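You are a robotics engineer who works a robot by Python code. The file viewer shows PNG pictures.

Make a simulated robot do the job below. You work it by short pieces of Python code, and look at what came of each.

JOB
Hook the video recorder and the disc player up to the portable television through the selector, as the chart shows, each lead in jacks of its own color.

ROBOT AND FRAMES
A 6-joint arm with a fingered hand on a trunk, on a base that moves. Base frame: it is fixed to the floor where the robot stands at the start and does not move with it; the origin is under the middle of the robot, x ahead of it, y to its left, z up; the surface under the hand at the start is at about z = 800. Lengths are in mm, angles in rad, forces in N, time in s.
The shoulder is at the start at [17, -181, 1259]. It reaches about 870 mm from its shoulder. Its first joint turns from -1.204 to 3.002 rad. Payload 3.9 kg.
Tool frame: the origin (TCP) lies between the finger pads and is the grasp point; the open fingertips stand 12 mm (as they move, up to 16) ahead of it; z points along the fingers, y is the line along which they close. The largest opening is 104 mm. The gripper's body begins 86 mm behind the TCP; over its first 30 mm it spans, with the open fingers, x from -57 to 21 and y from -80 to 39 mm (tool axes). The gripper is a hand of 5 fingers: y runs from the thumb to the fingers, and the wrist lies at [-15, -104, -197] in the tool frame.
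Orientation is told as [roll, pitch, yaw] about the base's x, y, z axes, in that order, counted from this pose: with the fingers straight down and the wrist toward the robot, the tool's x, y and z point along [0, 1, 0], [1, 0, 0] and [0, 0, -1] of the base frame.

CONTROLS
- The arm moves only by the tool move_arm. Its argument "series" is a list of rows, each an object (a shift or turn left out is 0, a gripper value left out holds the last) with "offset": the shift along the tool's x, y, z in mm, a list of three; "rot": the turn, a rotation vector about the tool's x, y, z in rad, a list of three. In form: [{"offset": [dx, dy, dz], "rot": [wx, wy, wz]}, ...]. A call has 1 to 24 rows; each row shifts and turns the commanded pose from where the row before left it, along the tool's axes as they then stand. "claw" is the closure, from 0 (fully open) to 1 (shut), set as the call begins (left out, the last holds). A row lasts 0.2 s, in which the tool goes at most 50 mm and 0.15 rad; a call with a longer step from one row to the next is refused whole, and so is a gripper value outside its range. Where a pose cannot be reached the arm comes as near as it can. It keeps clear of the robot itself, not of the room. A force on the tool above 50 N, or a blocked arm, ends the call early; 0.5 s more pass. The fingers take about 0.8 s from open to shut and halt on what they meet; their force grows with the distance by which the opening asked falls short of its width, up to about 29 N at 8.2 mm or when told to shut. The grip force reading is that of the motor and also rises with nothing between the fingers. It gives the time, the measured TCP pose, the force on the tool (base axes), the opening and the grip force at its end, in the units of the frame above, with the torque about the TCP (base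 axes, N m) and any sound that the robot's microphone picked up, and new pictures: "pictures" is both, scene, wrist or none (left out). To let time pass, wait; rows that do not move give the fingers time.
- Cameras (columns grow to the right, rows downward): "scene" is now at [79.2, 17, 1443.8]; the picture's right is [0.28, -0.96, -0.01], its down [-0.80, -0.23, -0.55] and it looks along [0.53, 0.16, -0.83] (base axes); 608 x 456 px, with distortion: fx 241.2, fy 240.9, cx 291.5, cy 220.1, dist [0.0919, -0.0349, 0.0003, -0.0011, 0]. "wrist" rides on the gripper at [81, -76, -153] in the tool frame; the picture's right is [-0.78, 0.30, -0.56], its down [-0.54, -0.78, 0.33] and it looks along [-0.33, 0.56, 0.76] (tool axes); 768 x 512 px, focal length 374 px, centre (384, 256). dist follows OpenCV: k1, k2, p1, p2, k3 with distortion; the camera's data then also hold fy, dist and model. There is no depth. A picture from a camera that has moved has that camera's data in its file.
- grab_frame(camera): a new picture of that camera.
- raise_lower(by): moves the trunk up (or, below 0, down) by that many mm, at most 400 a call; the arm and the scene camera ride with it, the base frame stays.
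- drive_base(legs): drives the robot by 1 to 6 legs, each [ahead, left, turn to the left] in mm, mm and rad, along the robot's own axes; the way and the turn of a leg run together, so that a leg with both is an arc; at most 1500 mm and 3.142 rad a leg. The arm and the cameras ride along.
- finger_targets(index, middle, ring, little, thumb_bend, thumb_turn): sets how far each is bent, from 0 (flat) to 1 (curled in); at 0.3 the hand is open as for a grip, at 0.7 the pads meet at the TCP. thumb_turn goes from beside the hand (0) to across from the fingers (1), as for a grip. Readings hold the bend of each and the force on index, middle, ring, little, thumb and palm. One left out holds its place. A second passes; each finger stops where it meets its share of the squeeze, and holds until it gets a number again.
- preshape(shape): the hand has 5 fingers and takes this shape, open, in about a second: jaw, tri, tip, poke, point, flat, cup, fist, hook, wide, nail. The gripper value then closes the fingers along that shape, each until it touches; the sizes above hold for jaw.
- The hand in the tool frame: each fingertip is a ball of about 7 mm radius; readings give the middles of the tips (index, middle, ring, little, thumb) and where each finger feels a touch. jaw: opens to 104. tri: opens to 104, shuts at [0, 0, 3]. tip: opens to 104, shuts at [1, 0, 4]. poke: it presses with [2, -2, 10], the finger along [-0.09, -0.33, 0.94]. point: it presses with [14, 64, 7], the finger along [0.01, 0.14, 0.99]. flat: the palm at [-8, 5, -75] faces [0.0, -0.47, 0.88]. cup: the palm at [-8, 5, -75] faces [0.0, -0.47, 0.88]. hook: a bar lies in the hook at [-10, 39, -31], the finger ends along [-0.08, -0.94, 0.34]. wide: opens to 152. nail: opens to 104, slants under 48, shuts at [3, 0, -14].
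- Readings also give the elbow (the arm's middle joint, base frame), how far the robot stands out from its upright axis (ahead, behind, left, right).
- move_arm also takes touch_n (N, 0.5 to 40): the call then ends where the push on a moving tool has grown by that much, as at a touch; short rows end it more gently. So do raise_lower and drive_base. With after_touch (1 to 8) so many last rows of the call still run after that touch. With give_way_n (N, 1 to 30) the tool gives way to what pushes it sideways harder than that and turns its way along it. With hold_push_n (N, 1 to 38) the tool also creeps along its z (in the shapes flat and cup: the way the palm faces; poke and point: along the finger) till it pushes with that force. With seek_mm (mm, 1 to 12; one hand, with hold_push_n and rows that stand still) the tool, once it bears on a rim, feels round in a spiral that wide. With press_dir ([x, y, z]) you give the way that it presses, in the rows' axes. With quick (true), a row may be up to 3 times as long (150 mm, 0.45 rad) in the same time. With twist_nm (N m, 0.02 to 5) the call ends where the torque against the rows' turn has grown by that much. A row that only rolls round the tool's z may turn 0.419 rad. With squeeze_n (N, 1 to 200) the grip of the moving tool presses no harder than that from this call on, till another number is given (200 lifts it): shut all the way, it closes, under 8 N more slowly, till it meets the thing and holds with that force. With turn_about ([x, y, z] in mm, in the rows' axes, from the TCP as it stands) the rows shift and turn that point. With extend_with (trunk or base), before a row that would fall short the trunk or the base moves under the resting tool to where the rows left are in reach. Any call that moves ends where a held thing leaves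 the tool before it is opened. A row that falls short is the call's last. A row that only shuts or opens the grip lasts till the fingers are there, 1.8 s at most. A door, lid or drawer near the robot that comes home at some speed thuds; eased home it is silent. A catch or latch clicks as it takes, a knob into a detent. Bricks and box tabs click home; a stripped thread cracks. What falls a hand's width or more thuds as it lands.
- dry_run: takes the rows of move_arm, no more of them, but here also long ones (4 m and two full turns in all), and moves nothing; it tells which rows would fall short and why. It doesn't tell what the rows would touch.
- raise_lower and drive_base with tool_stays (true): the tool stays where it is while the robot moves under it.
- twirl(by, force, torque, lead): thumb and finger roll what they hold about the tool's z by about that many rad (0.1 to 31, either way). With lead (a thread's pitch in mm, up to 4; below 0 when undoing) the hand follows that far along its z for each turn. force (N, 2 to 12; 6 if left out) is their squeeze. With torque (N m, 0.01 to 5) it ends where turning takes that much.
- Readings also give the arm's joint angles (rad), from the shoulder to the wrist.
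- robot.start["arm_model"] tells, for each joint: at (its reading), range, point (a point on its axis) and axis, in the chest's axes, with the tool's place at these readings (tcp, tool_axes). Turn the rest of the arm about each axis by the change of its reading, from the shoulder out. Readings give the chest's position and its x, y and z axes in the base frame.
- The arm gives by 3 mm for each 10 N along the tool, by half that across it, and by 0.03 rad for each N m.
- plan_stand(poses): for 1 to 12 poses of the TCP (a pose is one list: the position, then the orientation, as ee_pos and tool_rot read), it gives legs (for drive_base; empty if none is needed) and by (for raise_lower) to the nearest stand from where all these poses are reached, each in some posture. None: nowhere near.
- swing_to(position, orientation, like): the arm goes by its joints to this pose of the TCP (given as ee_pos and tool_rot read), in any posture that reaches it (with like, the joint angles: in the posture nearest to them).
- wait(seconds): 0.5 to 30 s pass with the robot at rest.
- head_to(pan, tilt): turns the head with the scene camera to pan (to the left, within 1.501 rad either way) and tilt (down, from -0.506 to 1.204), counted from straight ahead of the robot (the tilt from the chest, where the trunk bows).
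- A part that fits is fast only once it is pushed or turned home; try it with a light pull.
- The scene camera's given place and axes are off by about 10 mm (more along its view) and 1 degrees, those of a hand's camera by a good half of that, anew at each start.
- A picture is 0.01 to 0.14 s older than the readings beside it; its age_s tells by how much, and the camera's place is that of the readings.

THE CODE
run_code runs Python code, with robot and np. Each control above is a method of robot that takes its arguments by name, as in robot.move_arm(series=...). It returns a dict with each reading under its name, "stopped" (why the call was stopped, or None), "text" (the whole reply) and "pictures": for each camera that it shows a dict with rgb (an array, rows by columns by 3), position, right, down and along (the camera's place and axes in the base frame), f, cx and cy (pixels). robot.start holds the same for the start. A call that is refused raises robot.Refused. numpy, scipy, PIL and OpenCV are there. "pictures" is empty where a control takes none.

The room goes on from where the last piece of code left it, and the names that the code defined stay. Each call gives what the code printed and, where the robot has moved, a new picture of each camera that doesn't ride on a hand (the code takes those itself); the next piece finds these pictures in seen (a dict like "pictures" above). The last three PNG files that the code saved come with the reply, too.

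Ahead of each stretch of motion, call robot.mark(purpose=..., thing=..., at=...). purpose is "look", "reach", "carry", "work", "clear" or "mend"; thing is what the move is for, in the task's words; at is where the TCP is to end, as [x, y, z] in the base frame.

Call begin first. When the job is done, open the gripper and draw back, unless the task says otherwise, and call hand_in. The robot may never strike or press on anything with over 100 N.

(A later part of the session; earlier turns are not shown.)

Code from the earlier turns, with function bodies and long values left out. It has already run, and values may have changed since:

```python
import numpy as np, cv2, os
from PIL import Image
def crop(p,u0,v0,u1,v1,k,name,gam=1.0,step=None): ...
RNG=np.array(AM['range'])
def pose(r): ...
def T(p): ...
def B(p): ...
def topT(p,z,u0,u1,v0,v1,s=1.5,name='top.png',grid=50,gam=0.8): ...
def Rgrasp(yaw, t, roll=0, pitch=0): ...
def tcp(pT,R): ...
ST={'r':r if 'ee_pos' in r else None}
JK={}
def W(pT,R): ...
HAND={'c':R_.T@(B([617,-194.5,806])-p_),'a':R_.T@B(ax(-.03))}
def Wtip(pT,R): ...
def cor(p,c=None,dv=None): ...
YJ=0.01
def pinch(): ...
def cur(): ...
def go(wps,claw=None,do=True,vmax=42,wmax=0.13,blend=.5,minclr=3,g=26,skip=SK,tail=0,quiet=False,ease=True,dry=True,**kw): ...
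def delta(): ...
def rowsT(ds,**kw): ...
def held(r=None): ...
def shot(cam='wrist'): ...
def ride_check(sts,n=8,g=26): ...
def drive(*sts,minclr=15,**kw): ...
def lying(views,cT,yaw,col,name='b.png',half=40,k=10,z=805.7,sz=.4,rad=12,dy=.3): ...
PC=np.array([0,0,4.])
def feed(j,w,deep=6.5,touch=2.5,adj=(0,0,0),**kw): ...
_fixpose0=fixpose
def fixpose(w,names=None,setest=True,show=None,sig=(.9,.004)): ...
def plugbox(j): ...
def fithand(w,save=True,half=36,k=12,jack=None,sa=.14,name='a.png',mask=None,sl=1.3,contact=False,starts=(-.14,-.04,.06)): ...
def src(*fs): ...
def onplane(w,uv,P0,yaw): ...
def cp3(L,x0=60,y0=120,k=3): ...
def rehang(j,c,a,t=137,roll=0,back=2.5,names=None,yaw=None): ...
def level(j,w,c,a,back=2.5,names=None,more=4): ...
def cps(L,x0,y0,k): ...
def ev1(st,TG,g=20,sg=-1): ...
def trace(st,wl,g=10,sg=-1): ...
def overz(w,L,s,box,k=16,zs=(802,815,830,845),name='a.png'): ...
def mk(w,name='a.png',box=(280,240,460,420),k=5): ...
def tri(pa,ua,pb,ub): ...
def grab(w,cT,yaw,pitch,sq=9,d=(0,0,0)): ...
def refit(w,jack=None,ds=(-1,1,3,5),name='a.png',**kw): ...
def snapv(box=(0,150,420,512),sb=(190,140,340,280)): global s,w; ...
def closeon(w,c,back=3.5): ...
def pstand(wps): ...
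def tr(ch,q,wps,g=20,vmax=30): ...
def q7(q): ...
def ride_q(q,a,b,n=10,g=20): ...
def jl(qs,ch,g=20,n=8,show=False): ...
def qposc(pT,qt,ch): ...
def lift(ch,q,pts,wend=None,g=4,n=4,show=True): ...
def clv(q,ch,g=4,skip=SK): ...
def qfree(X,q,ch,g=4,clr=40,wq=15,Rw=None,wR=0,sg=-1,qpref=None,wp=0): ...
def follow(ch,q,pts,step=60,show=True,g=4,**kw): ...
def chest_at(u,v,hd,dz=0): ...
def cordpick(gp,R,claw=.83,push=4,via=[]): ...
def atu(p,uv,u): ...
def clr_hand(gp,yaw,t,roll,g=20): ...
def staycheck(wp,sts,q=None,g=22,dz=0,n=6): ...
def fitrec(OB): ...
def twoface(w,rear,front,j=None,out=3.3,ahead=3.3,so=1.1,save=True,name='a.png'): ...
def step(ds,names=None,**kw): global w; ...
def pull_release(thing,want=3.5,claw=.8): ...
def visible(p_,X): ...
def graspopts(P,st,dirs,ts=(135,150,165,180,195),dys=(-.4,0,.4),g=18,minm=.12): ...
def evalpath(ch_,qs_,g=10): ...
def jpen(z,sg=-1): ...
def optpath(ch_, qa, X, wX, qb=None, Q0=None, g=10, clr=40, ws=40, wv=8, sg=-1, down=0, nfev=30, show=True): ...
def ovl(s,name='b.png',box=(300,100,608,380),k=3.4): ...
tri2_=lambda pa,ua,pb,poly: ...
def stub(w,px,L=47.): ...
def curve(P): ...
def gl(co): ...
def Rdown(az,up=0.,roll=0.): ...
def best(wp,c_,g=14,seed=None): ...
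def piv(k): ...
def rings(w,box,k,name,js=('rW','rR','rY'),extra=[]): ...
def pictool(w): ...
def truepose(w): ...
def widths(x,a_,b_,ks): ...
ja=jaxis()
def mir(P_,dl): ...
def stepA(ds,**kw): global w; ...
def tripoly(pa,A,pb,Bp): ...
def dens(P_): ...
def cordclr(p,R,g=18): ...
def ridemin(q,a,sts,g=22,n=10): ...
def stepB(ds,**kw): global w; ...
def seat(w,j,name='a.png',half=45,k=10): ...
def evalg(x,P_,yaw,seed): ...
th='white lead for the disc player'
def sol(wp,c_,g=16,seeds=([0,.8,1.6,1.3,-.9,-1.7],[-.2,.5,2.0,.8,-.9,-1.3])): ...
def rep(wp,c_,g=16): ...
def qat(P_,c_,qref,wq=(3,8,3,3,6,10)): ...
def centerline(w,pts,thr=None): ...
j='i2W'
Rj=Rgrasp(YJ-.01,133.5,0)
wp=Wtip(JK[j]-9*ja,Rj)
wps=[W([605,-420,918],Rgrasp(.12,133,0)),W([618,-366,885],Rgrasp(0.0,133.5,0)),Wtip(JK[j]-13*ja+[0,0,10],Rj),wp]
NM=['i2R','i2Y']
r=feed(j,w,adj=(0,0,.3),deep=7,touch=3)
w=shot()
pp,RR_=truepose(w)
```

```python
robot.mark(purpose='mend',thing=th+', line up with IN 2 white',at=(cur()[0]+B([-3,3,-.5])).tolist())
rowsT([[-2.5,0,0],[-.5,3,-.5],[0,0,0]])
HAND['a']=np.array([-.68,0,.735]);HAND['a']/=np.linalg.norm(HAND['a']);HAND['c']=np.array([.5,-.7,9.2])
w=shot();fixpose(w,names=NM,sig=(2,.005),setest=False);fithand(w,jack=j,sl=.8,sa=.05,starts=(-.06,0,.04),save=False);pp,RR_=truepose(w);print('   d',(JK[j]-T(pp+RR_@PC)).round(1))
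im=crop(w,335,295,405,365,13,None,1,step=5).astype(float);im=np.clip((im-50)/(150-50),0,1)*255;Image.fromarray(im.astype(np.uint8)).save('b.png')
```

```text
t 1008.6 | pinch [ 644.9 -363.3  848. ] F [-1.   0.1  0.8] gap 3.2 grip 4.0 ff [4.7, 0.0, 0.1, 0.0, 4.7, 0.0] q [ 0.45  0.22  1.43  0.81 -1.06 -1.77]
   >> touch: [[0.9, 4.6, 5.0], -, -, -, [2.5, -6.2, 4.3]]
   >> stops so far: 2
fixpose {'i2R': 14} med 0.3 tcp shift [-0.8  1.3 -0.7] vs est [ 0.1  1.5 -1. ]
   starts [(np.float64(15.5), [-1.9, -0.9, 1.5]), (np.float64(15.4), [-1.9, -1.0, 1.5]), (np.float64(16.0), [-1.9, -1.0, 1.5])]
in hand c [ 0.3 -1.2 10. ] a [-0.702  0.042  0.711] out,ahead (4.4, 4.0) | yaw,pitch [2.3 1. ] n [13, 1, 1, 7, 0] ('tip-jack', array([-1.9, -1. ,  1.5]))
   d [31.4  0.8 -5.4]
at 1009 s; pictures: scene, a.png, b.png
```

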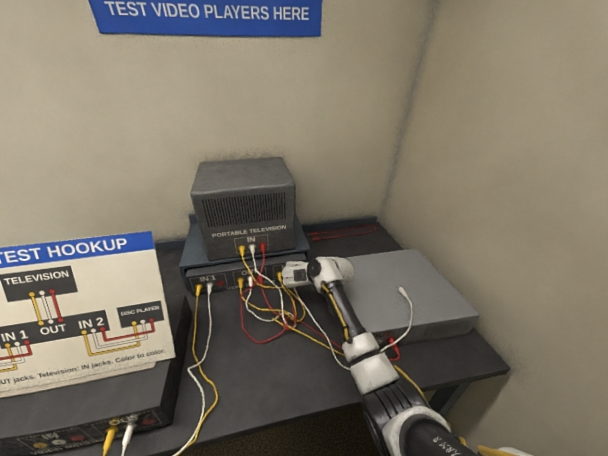

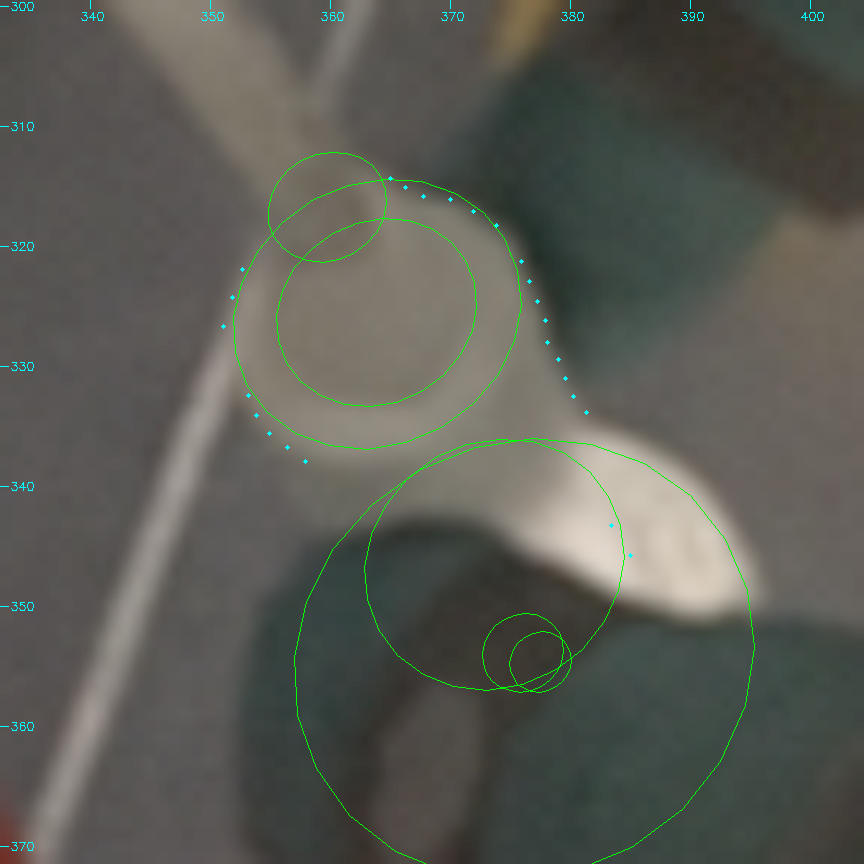

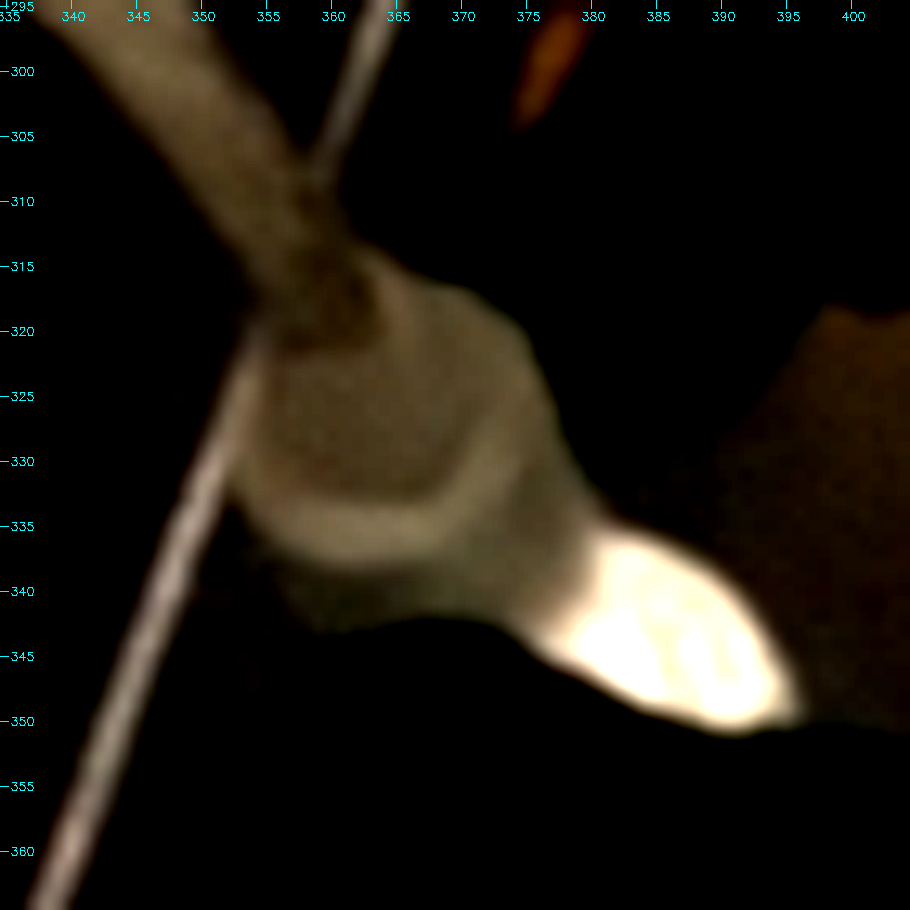

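```python
fithand(w,jack=j,sl=.8,sa=.05,starts=(.04,),name=None)
robot.mark(purpose='work',thing=th+', into IN 2 white',at=Wtip(JK[j]+9*ja,cur()[1])[0].tolist())
r=rowsT([[0,.8,-1.1],[0,0,0],[2.2,0,0],[2.2,0,0],[2.2,0,0],[2,0,0]],touch_n=3)
if r['stopped']: ST['est']=pose(r)
w=shot();fixpose(w,names=NM,sig=(2,.005),setest=False);fithand(w,jack=j,sl=.8,sa=.05,save=False);pp,RR_=truepose(w);print('   d',(JK[j]-T(pp+RR_@PC)).round(1),r['fingertips'][0],r['fingertips'][4])
```

```text
starts [(np.float64(16.0), [-1.9, -1.0, 1.5])]
in hand c [ 0.3 -1.2 10. ] a [-0.702  0.042  0.711] out,ahead (4.4, 4.0) | yaw,pitch [2.3 1. ] n [13, 1, 1, 7, 0] ('tip-jack', array([-1.9, -1. ,  1.5]))
t 1010.5 | pinch [ 649.5 -361.9  844.9] F [-2.1 -0.2 -0.5] gap 2.3 grip 6.0 ff [8.1, 0.1, 0.0, 0.1, 6.9, 0.0] q [ 0.47  0.21  1.39  0.81 -1.05 -1.78]
   >> touch: [[1.1, 4.8, 5.4], -, -, -, [2.5, -7.6, 4.6]]
   >> stops so far: 2
   >> stopped in row 6: the force on the tool changed by as much as was asked; the commanded pose now lies on the row's line, as far along as the tool got
fixpose {'i2R': 15} med 0.21 tcp shift [0.7 1.4 0.6] vs est [0.7 1.4 0.6]
   starts [(np.float64(15.6), [4.8, 1.8, -0.5]), (np.float64(15.7), [4.8, 1.8, -0.5]), (np.float64(14.6), [4.7, 2.1, -0.6])]
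in hand c [ 0.2 -1.5 10.9] a [-0.709  0.103  0.697] out,ahead (5.0, 4.5) | yaw,pitch [5.9 1.8] n [14, 1, 1, 7, 0] ('tip-jack', array([ 4.8,  1.8, -0.5]))
   d [25.3 -0.7 -3.6] [1.9, 7.5, 4.9] [-0.6, -13.2, 4.6]
at 1010 s; pictures: scene, a.png
```

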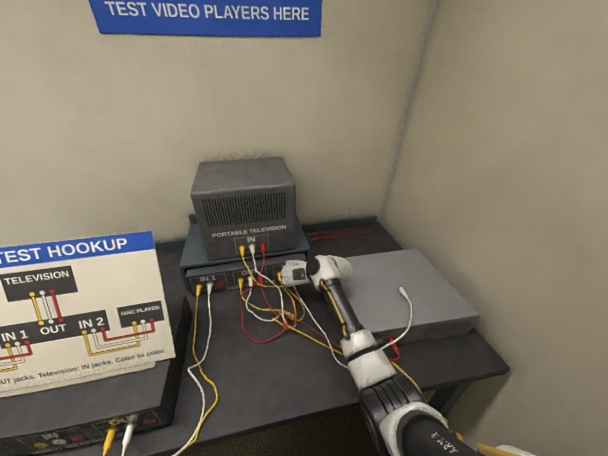

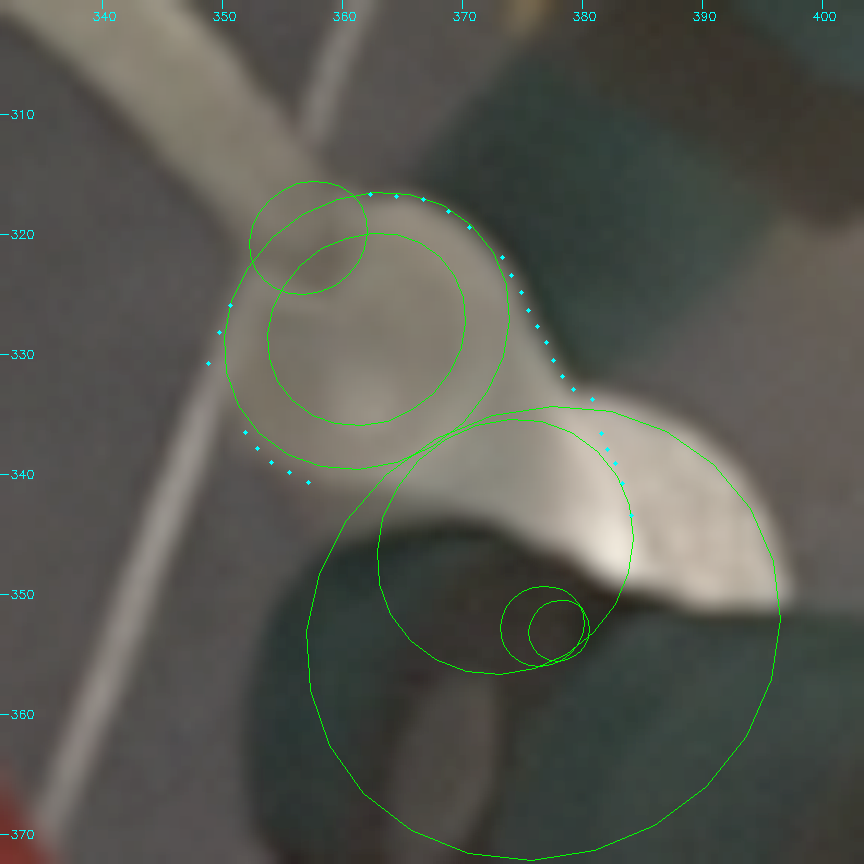

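```python
r=stepB([[1.8,0,-.4],[1.4,0,-.3]],claw=1.0,squeeze_n=10)
```

```text
t 1011.8 | pinch [ 651.1 -363.2  845.6] F [-5.3  1.4  0. ] gap 1.6 grip 10.1 ff [12.4, 0.1, 0.1, 0.0, 9.9, 0.0] q [ 0.48  0.21  1.38  0.82 -1.05 -1.79]
   >> touch: [[1.7, 4.7, 6.4], -, -, -, [3.0, -7.5, 5.1]]
   >> stops so far: 2
   mean [-5.7  1.1  0.4] [2.2, 10.1, 4.9] [0.5, -12.2, 4.2]
fixpose {'i2R': 14} med 0.21 tcp shift [ 1.   1.8 -0.3] vs est [-0.7  0.5  1.1]
   d [23.5  0.2 -3.4]
at 1012 s; pictures: scene, a.png
```

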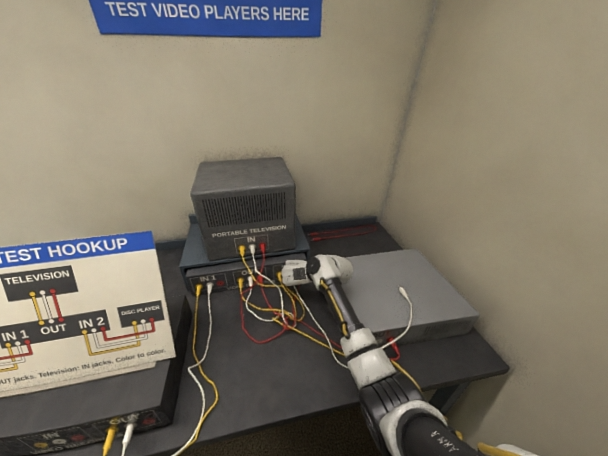

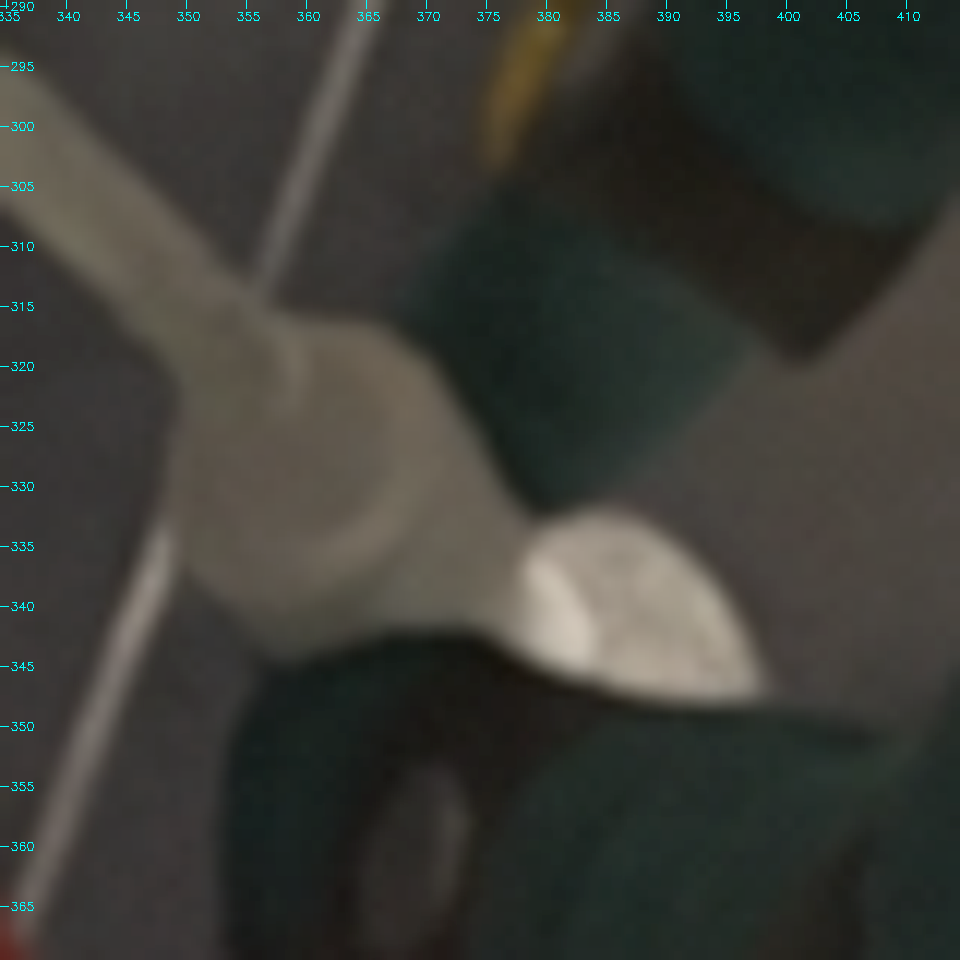

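```python
r=stepB([[2.4,.6,-.2],[2.4,.3,0]],squeeze_n=12)
```

```text
t 1012.8 | pinch [ 655.4 -361.4  845.9] F [-8.2  1.7  2.6] gap 0.7 grip 11.8 ff [14.6, 0.0, 0.0, 0.0, 12.0, 0.0] q [ 0.49  0.21  1.36  0.82 -1.05 -1.79]
   >> touch: [[2.2, 4.7, 5.9], -, -, -, [2.6, -6.9, 5.1]]
   >> stops so far: 2
   mean [-8.3  1.6  1.3] [1.5, 8.3, 5.1] [0.3, -10.7, 3.3]
fixpose {'i2R': 15, 'i2Y': 4} med 0.45 tcp shift [-0.7  1.3 -0.2] vs est [-2.8  0.9  1.7]
   d [20.8 -1.1 -3.7]
at 1013 s; pictures: scene, a.png
```

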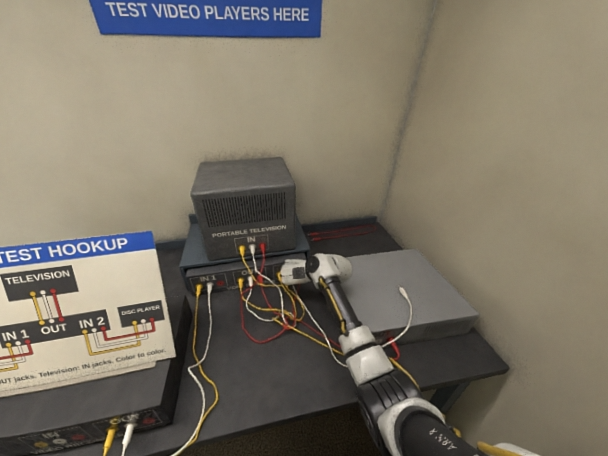

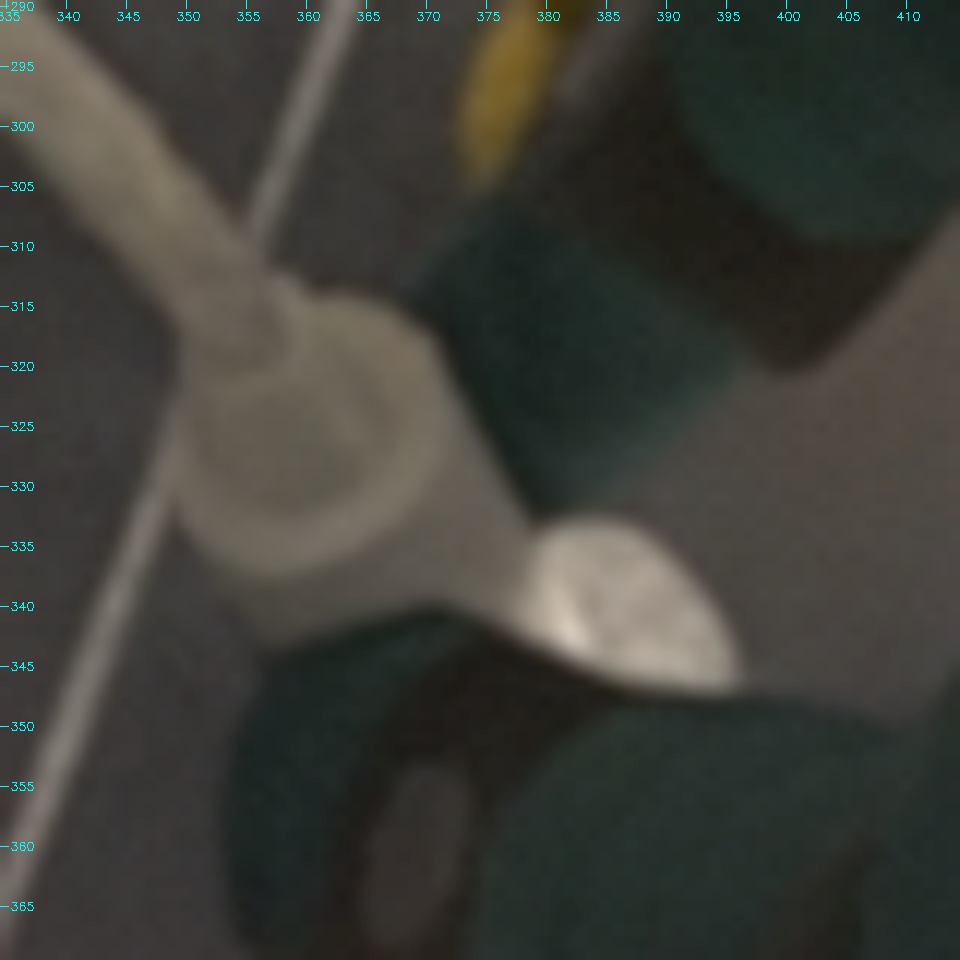

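```python
r=stepB([[2.4,.3,-.3],[2.4,0,-.2]],squeeze_n=12)
```

```text
t 1013.8 | pinch [ 656.9 -360.4  846.4] F [-13.7   1.5   3.8] gap 1.2 grip 11.9 ff [15.4, 0.1, 0.0, 0.1, 14.0, 0.0] q [ 0.51  0.21  1.33  0.82 -1.05 -1.8 ]
   >> touch: [[2.0, 5.3, 5.9], -, -, -, [2.7, -7.1, 5.6]]
   >> stops so far: 2
   mean [-14.5   1.8   3.4] [1.5, 8.3, 5.1] [1.4, -10.4, 2.4]
fixpose {'i2R': 14, 'i2Y': 3} med 0.24 tcp shift [-0.1  1.4 -0.6] vs est [-5.5  1.7  2.3]
   d [18.6 -2.2 -3.8]
at 1014 s; pictures: scene, a.png
```

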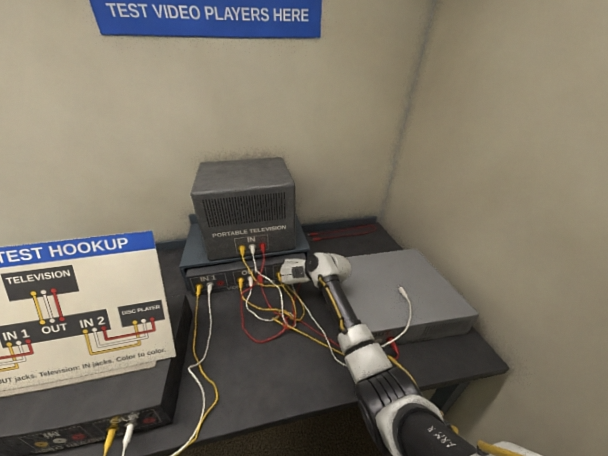

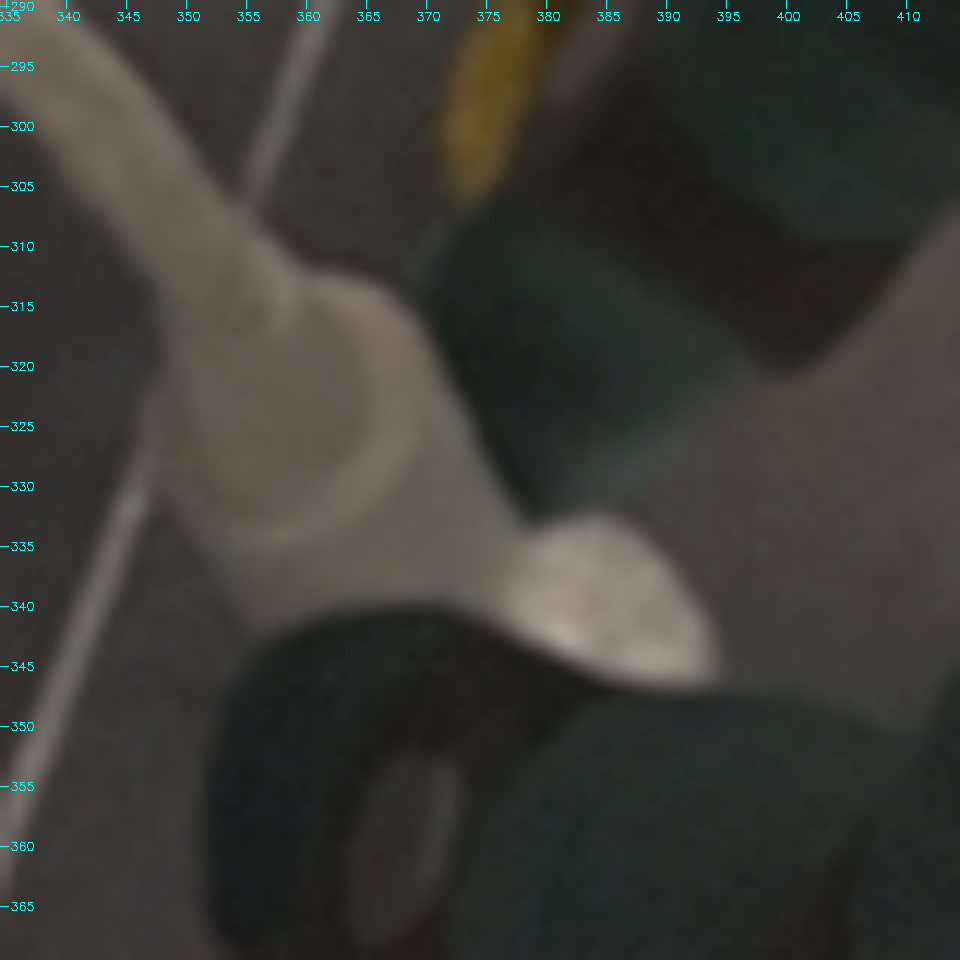

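```python
r=stepB([[0,.4,1.2],[0,.2,1.0]],squeeze_n=12)
```

```text
t 1015.1 | pinch [ 658.7 -361.1  846.5] F [-11.    0.6   0.1] gap 1.2 grip 11.9 ff [13.5, 0.0, 0.1, 0.0, 12.3, 0.1] q [ 0.51  0.21  1.34  0.82 -1.05 -1.8 ]
   >> touch: [[1.7, 3.5, 6.0], -, -, -, [4.0, -7.3, 4.5]]
   >> stops so far: 2
   mean [-10.7   1.2   1. ] [1.5, 8.3, 5.1] [2.3, -11.9, 3.3]
fixpose {'i2R': 14, 'i2Y': 6} med 0.45 tcp shift [-0.4  2.1  0.7] vs est [-4.   1.1  1.5]
   d [17.1 -2.2 -5.3]
at 1015 s; pictures: scene, a.png
```

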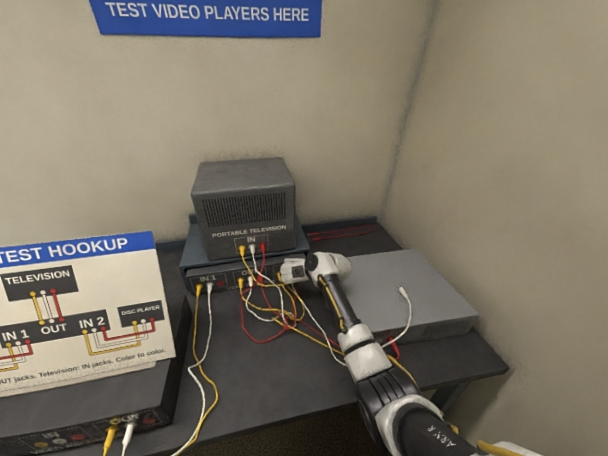

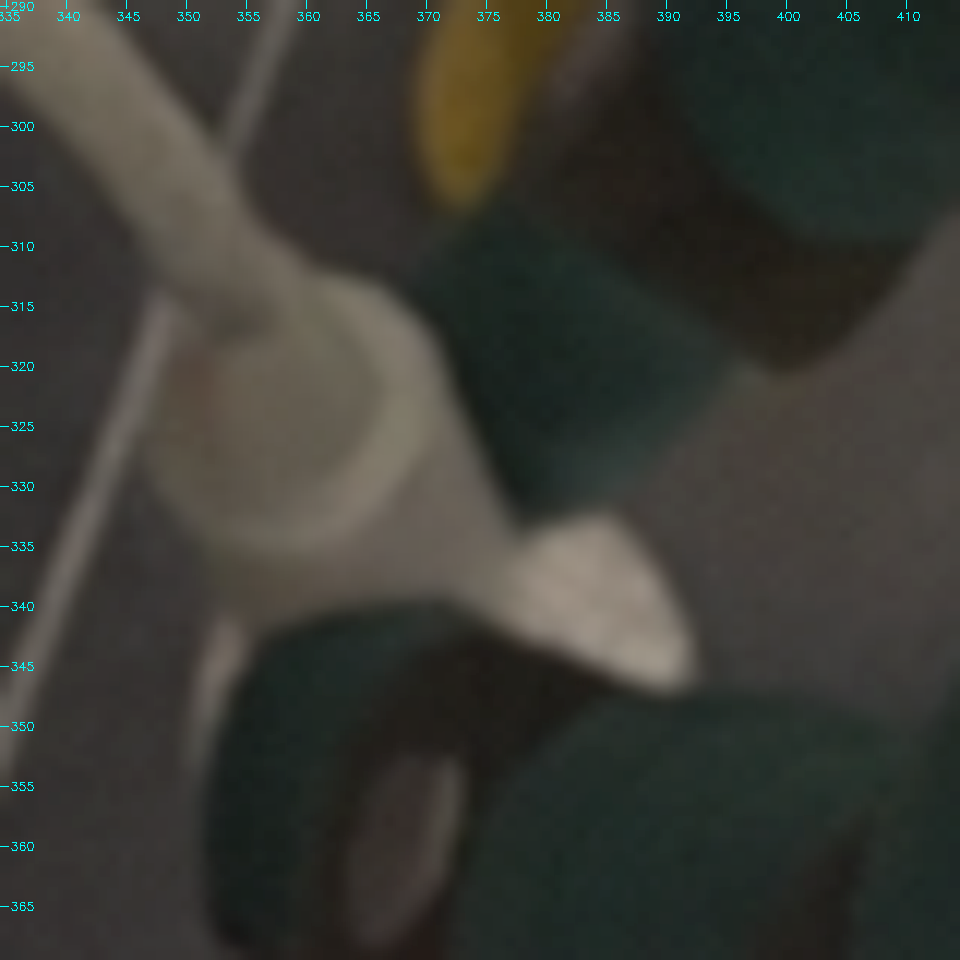

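```python
r=stepB([[1.6,.2,.2],[1.6,0,0]],squeeze_n=12)
```

```text
t 1016.0 | pinch [ 660.9 -359.4  847.6] F [-8.2  1.2  1. ] gap 1.2 grip 12.3 ff [13.3, 0.1, 0.0, 0.0, 12.5, 0.0] q [ 0.52  0.2   1.32  0.82 -1.05 -1.8 ]
   >> touch: [[2.5, 3.7, 6.1], -, -, -, [3.4, -7.3, 4.7]]
   >> heard: snap
   >> stops so far: 2
   mean [-8.3  0.4  2. ] [1.5, 8.3, 5.1] [1.2, -11.3, 3.0]
fixpose {'i2R': 14, 'i2Y': 5} med 0.28 tcp shift [ 0.7  0.7 -0.6] vs est [-3.9  1.3  1.1]
   d [13.8 -2.5 -5. ]
at 1016 s; pictures: scene, a.png
```

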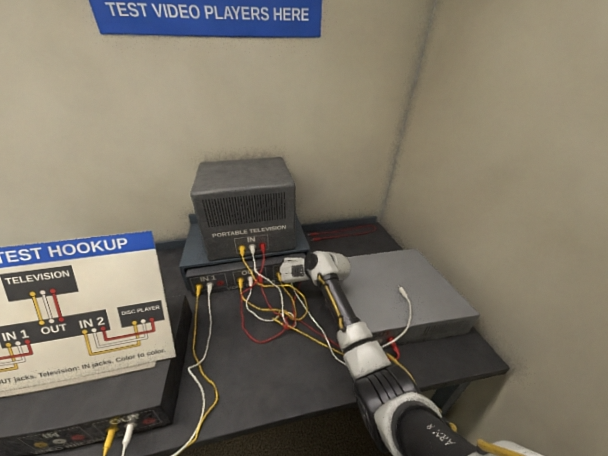

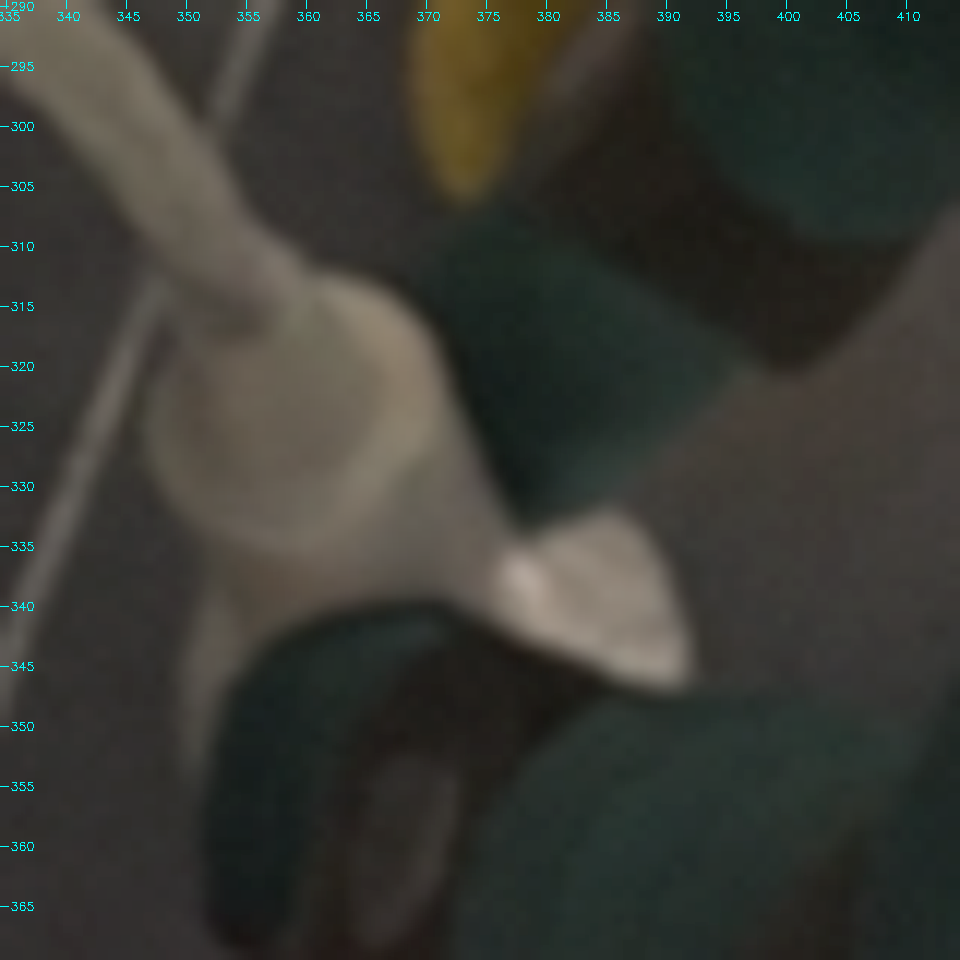

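```python
try: pull_release(th,want=4.5,claw=.83)
except AssertionError as e: print('not released')
w=shot();fixpose(w,names=NM,sig=(2,.005),setest=False);seat(w,j);Image.fromarray(w['rgb']).save('b.png')
```

```text
t 1017.2 | pinch [ 659.6 -360.4  848. ] F [4.2 0.8 0.1] gap 1.0 grip 11.0 ff [8.1, 0.1, 0.0, 0.0, 7.1, 0.0] q [ 0.5   0.21  1.35  0.81 -1.04 -1.79]
   >> touch: [[2.4, 4.0, 5.1], -, -, -, [1.2, -5.8, 4.7]]
   >> stops so far: 2
PULL 4.2
t 1019.1 | pinch [ 657.6 -360.2  848.3] F [-1.4  0.7 -0.1] gap 15.9 grip 0.1 ff [0.0, 0.0, 0.0, 0.0, 0.0, 0.0] q [ 0.5   0.21  1.35  0.81 -1.05 -1.79]
   >> stops so far: 2
fixpose {'i2R': 12, 'i2Y': 4} med 0.38 tcp shift [ 0.8  0.7 -0.9] vs est [-0.7  0.8 -0.7]
at 1019 s; pictures: scene, a.png, b.png
```

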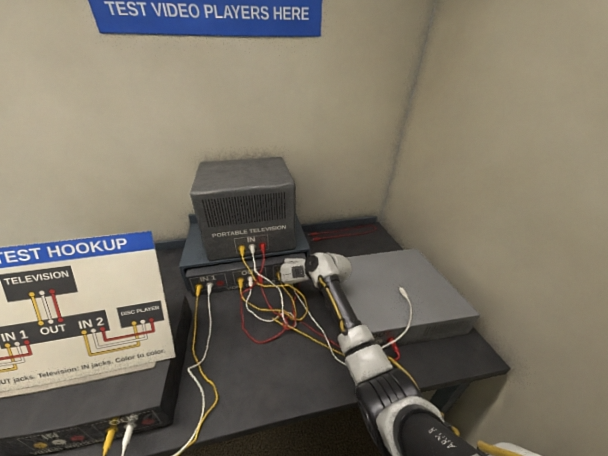

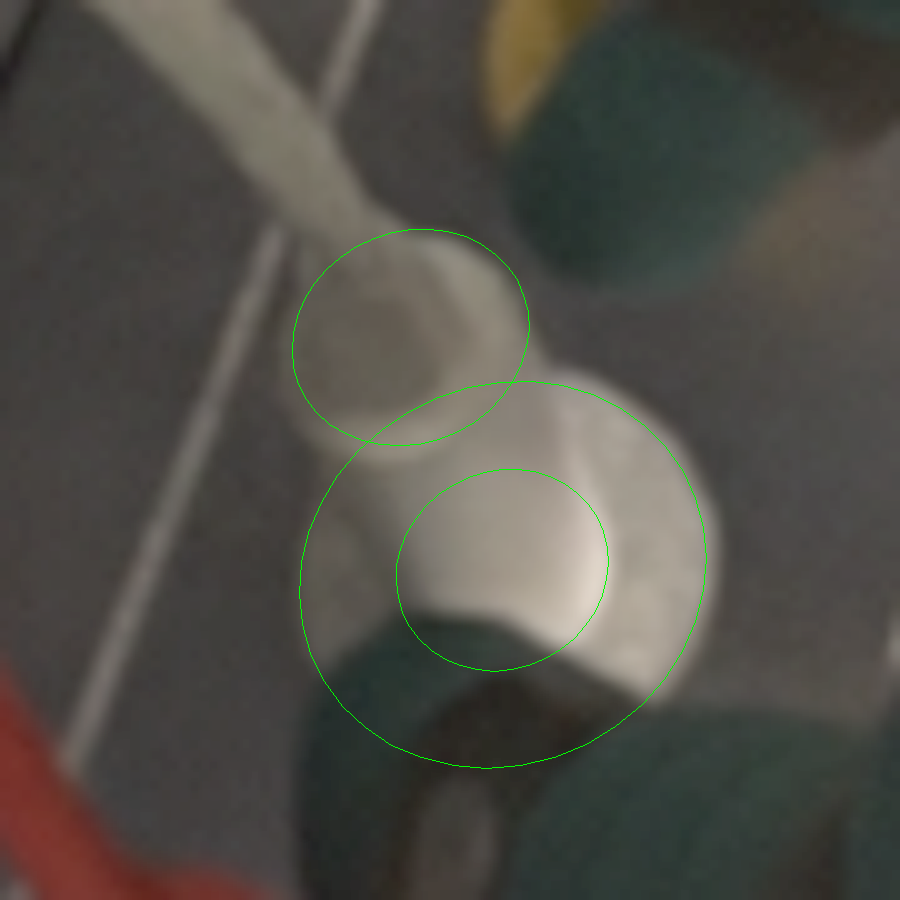

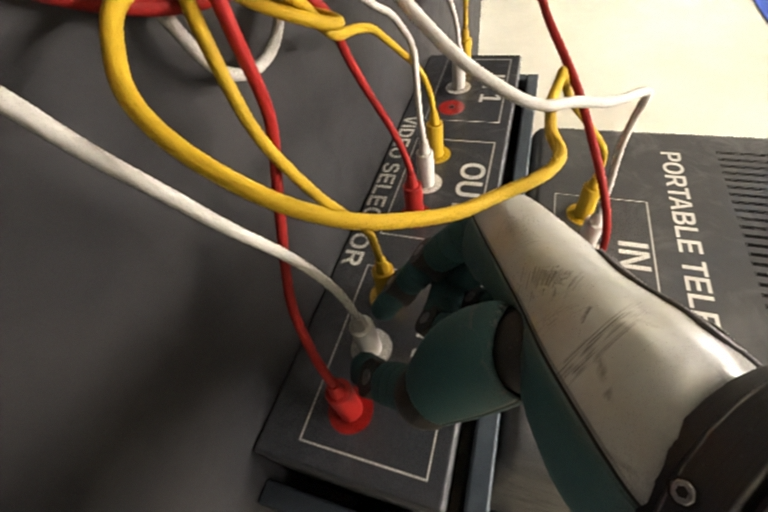

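```python
plugbox(j)
s=shot('scene');topT(s,896,330,680,-800,-440,s=3,name='a.png',grid=50);crop(s,350,270,440,380,9,'b.png',.8,step=10)
```

```text
at 1019 s; pictures: a.png, b.png
```

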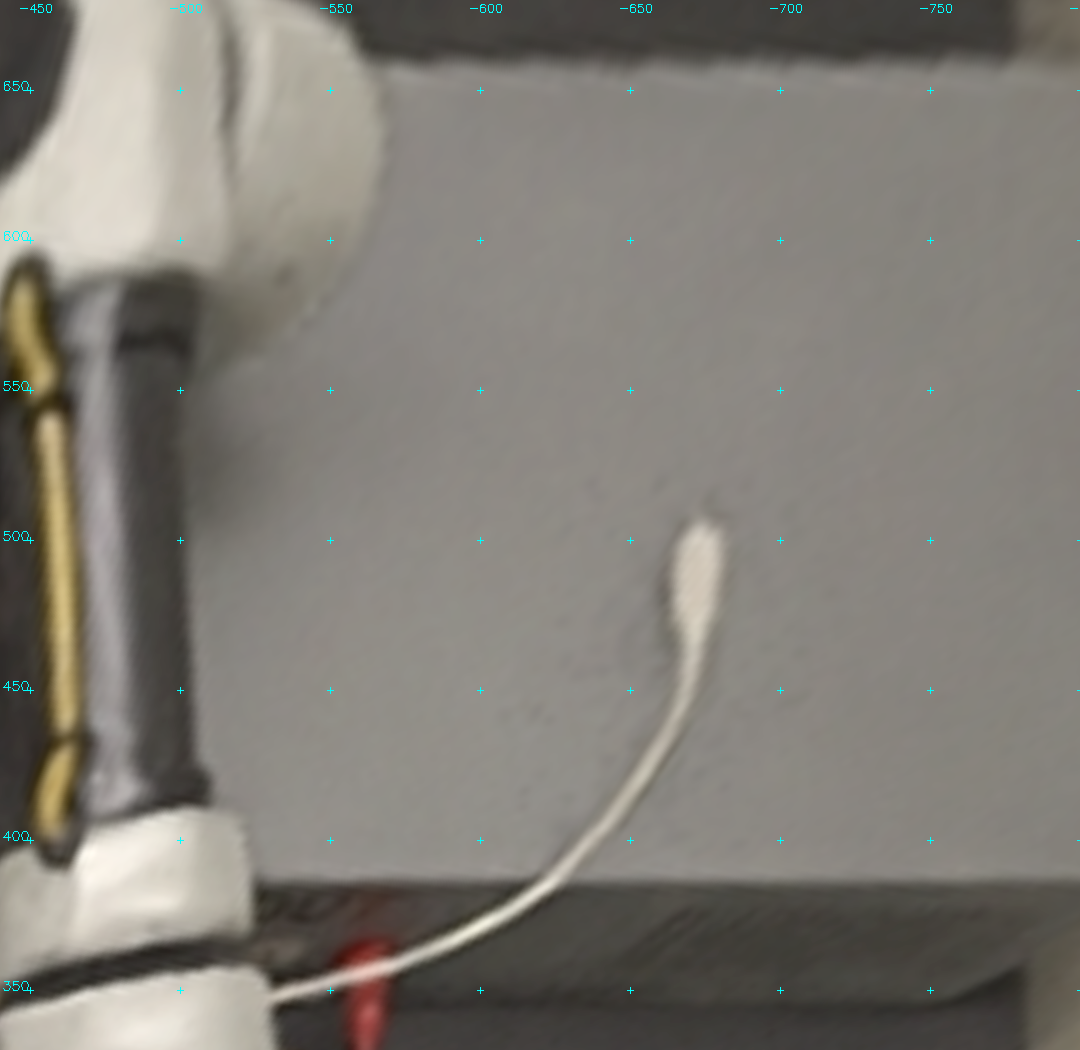

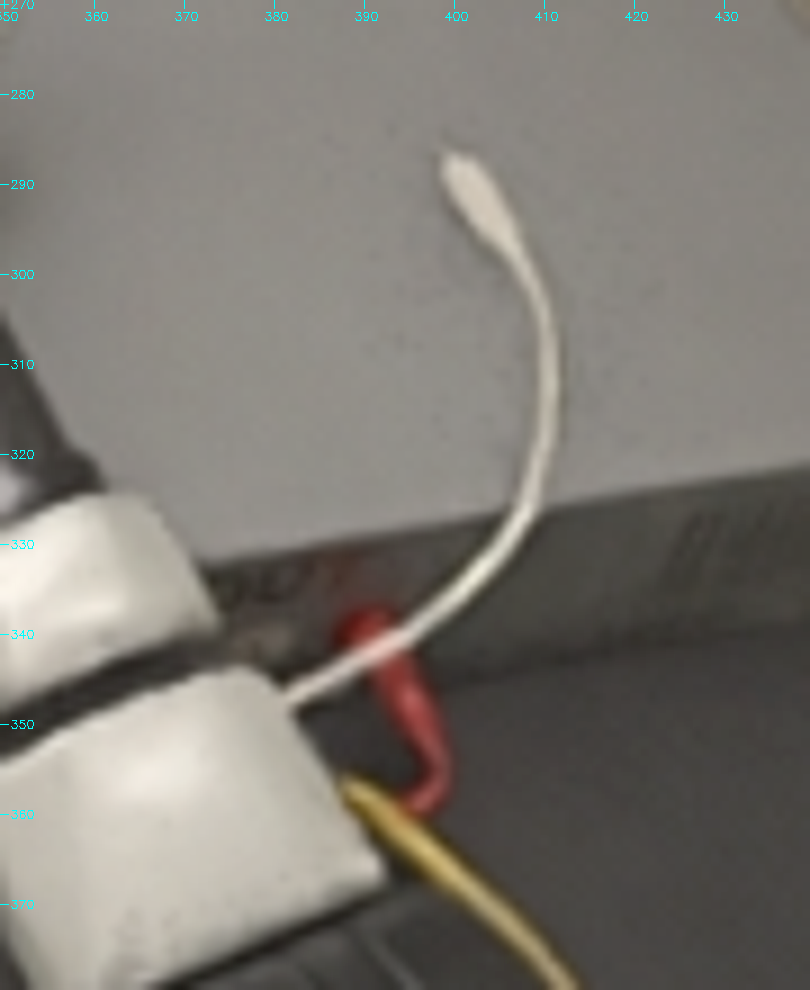

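```python
for st in [(-33,-246,.196),(-80,-255,.2),(-120,-265,.2),(-160,-270,.2),(-120,-265,.1),(-160,-290,.1),(-170,-330,.05)]:
    c_=chest_at(*st);print(st,rep(W([486,-672,898],Rgrasp(-.1,132.5,0)),c_),rep(W(JK['dW']-40*ja,Rgrasp(YJ,135,0)),c_),rep(W(JK['dW']-70*ja+[0,-20,70],Rgrasp(YJ,135,0)),c_))
print(RNG)
```

```text
(-33, -246, 0.196) None None None
(-80, -255, 0.2) ([-0.2, 1.31, 1.53, 2.2, -0.59, -2.16], (39.0, 'wrist', 'wallR')) None None
(-120, -265, 0.2) ([0.08, 1.08, 1.45, 1.81, -0.8, -1.99], (39.0, 'wrist', 'wallR')) ([-0.61, 1.39, 1.99, 2.05, -0.16, -2.02], (40.0, 'elbow', 'wallR')) None
(-160, -270, 0.2) ([0.32, 0.91, 1.28, 1.62, -0.97, -2.0], (39.0, 'wrist', 'wallR')) ([-0.34, 1.08, 1.91, 1.58, -0.5, -1.74], (64.0, 'elbow', 'wallR')) None
(-120, -265, 0.1) ([0.31, 0.85, 1.39, 1.55, -1.01, -1.96], (39.0, 'wrist', 'wallR')) ([-0.31, 0.98, 1.97, 1.48, -0.62, -1.74], (77.0, 'palm', 'table')) None
(-160, -290, 0.1) ([0.48, 0.7, 1.27, 1.39, -1.09, -1.97], (39.0, 'wrist', 'wallR')) ([-0.1, 0.74, 1.9, 1.3, -0.86, -1.72], (77.0, 'palm', 'table')) ([-0.37, 1.29, 2.11, 1.54, -0.43, -1.52], (14.0, 'elbow', 'wallR'))
(-170, -330, 0.05) ([0.55, 0.54, 1.29, 1.21, -1.14, -1.93], (39.0, 'wrist', 'wallR')) ([0.04, 0.48, 1.89, 1.09, -1.07, -1.72], (77.0, 'palm', 'table')) ([-0.07, 0.78, 2.12, 1.21, -0.96, -1.49], (57.0, 'elbow', 'wallR'))
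[[-1.152  2.967]
 [-0.401  2.566]
 [ 0.     0.   ]
 [ 0.035  2.513]
 [-2.862  2.862]
 [-2.007  2.007]
 [-3.002  3.002]]
at 1019 s; pictures: none, as the robot has not moved
```

```python
R0=cur()[1];p0=pinch();Re=Rgrasp(.03,136,0)
robot.mark(purpose='clear',thing=th,at=tcp(np.array([640,-478,938.]),Re).tolist())
go([W(p0+[-8,0,22],R0),W(p0+[-16,-12,55],R0),W([638,-425,930],Re),W([640,-478,938],Re)],vmax=30,g=18,minclr=0)
w=shot();fixpose(w,names=['i2R','i2Y','i2W'],sig=(2,.005),setest=False);seat(w,'i2W');Image.fromarray(w['rgb']).save('b.png')
st=(-170,-330,.05);print(ride_check([st]))
```

```text
rows 8 ik err 0.0 jump 0.08 q end [ 0.49  0.58  0.    1.51  1.16 -1.22 -1.68] [(14.0, 'idx', 'p_i2Y', 0), (16.0, 'cam', 'disc', 0), (19.0, 'idx', 'p_i2W', 0), (29.0, 'idx', 'sel', 1)]
t 1021.2 | pinch [ 639.2 -480.1  937. ] F [0.5 0.2 0.1] gap 15.9 grip 0.1 ff [0.1, 0.0, 0.0, 0.0, 0.1, 0.0] q [ 0.49  0.57  1.53  1.14 -1.23 -1.67]
   >> stops so far: 2
fixpose {'i2R': 21, 'i2Y': 18, 'i2W': 19} med 0.5 tcp shift [-0.3  2.5 -0.5] vs est [-0.4  2.1 -0.7]
ride (40.0, 'tip', 'disc')
40.0
at 1021 s; pictures: scene, a.png, b.png
```

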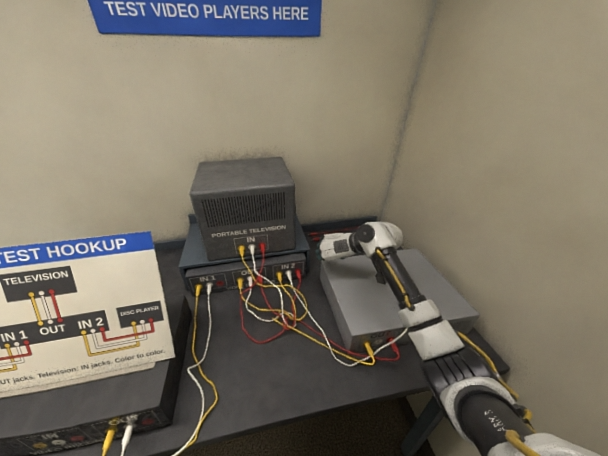

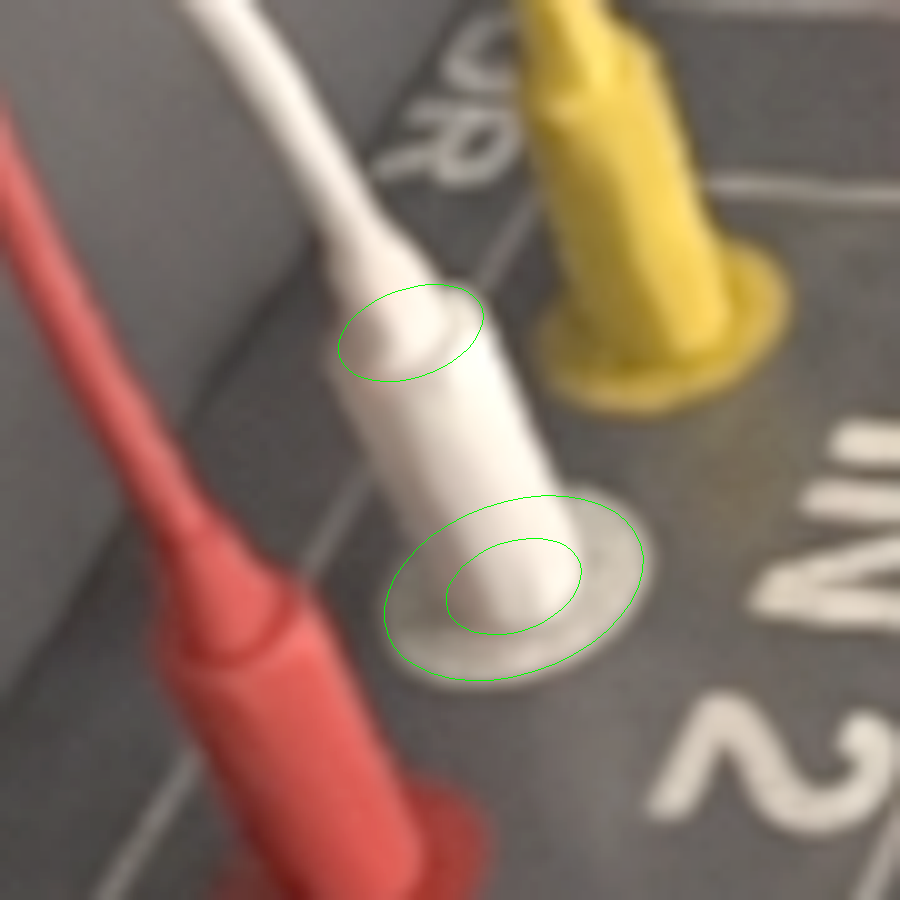

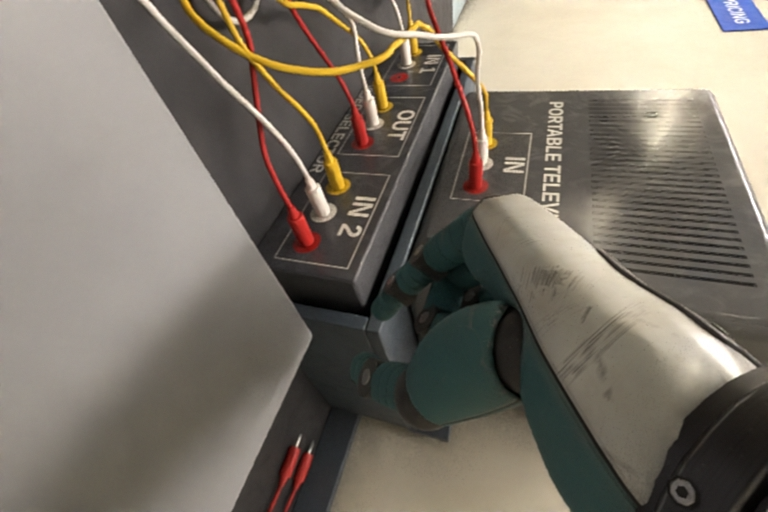

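```python
wred=w
robot.mark(purpose='reach',thing=th,at=tcp(np.array([486,-672,898.]),Rgrasp(-.1,132.5)).tolist())
drive(st);ST['est']=pose(ST['r'])
w=shot();Image.fromarray(w['rgb']).save('b.png');c,yaw=lying([w],[488,-672],-.1,'W',z=896.3,name='a.png')
```

```text
ride (40.0, 'tip', 'disc')
t 1023.3 | pinch [ 460.9 -658.4  937.1] F [-0.  -0.9  0.6] gap 15.9 grip 0.0 ff [0.0, 0.0, 0.0, 0.0, 0.0, 0.0] q [ 0.48  0.58  1.54  1.14 -1.23 -1.67]
   >> stops so far: 2
   base [-164. -334.] 0.057
lying [ 484.9 -670.7  897.4] yaw -0.107 pitch -0.106 n [40]
at 1023 s; pictures: scene, b.png, a.png
```

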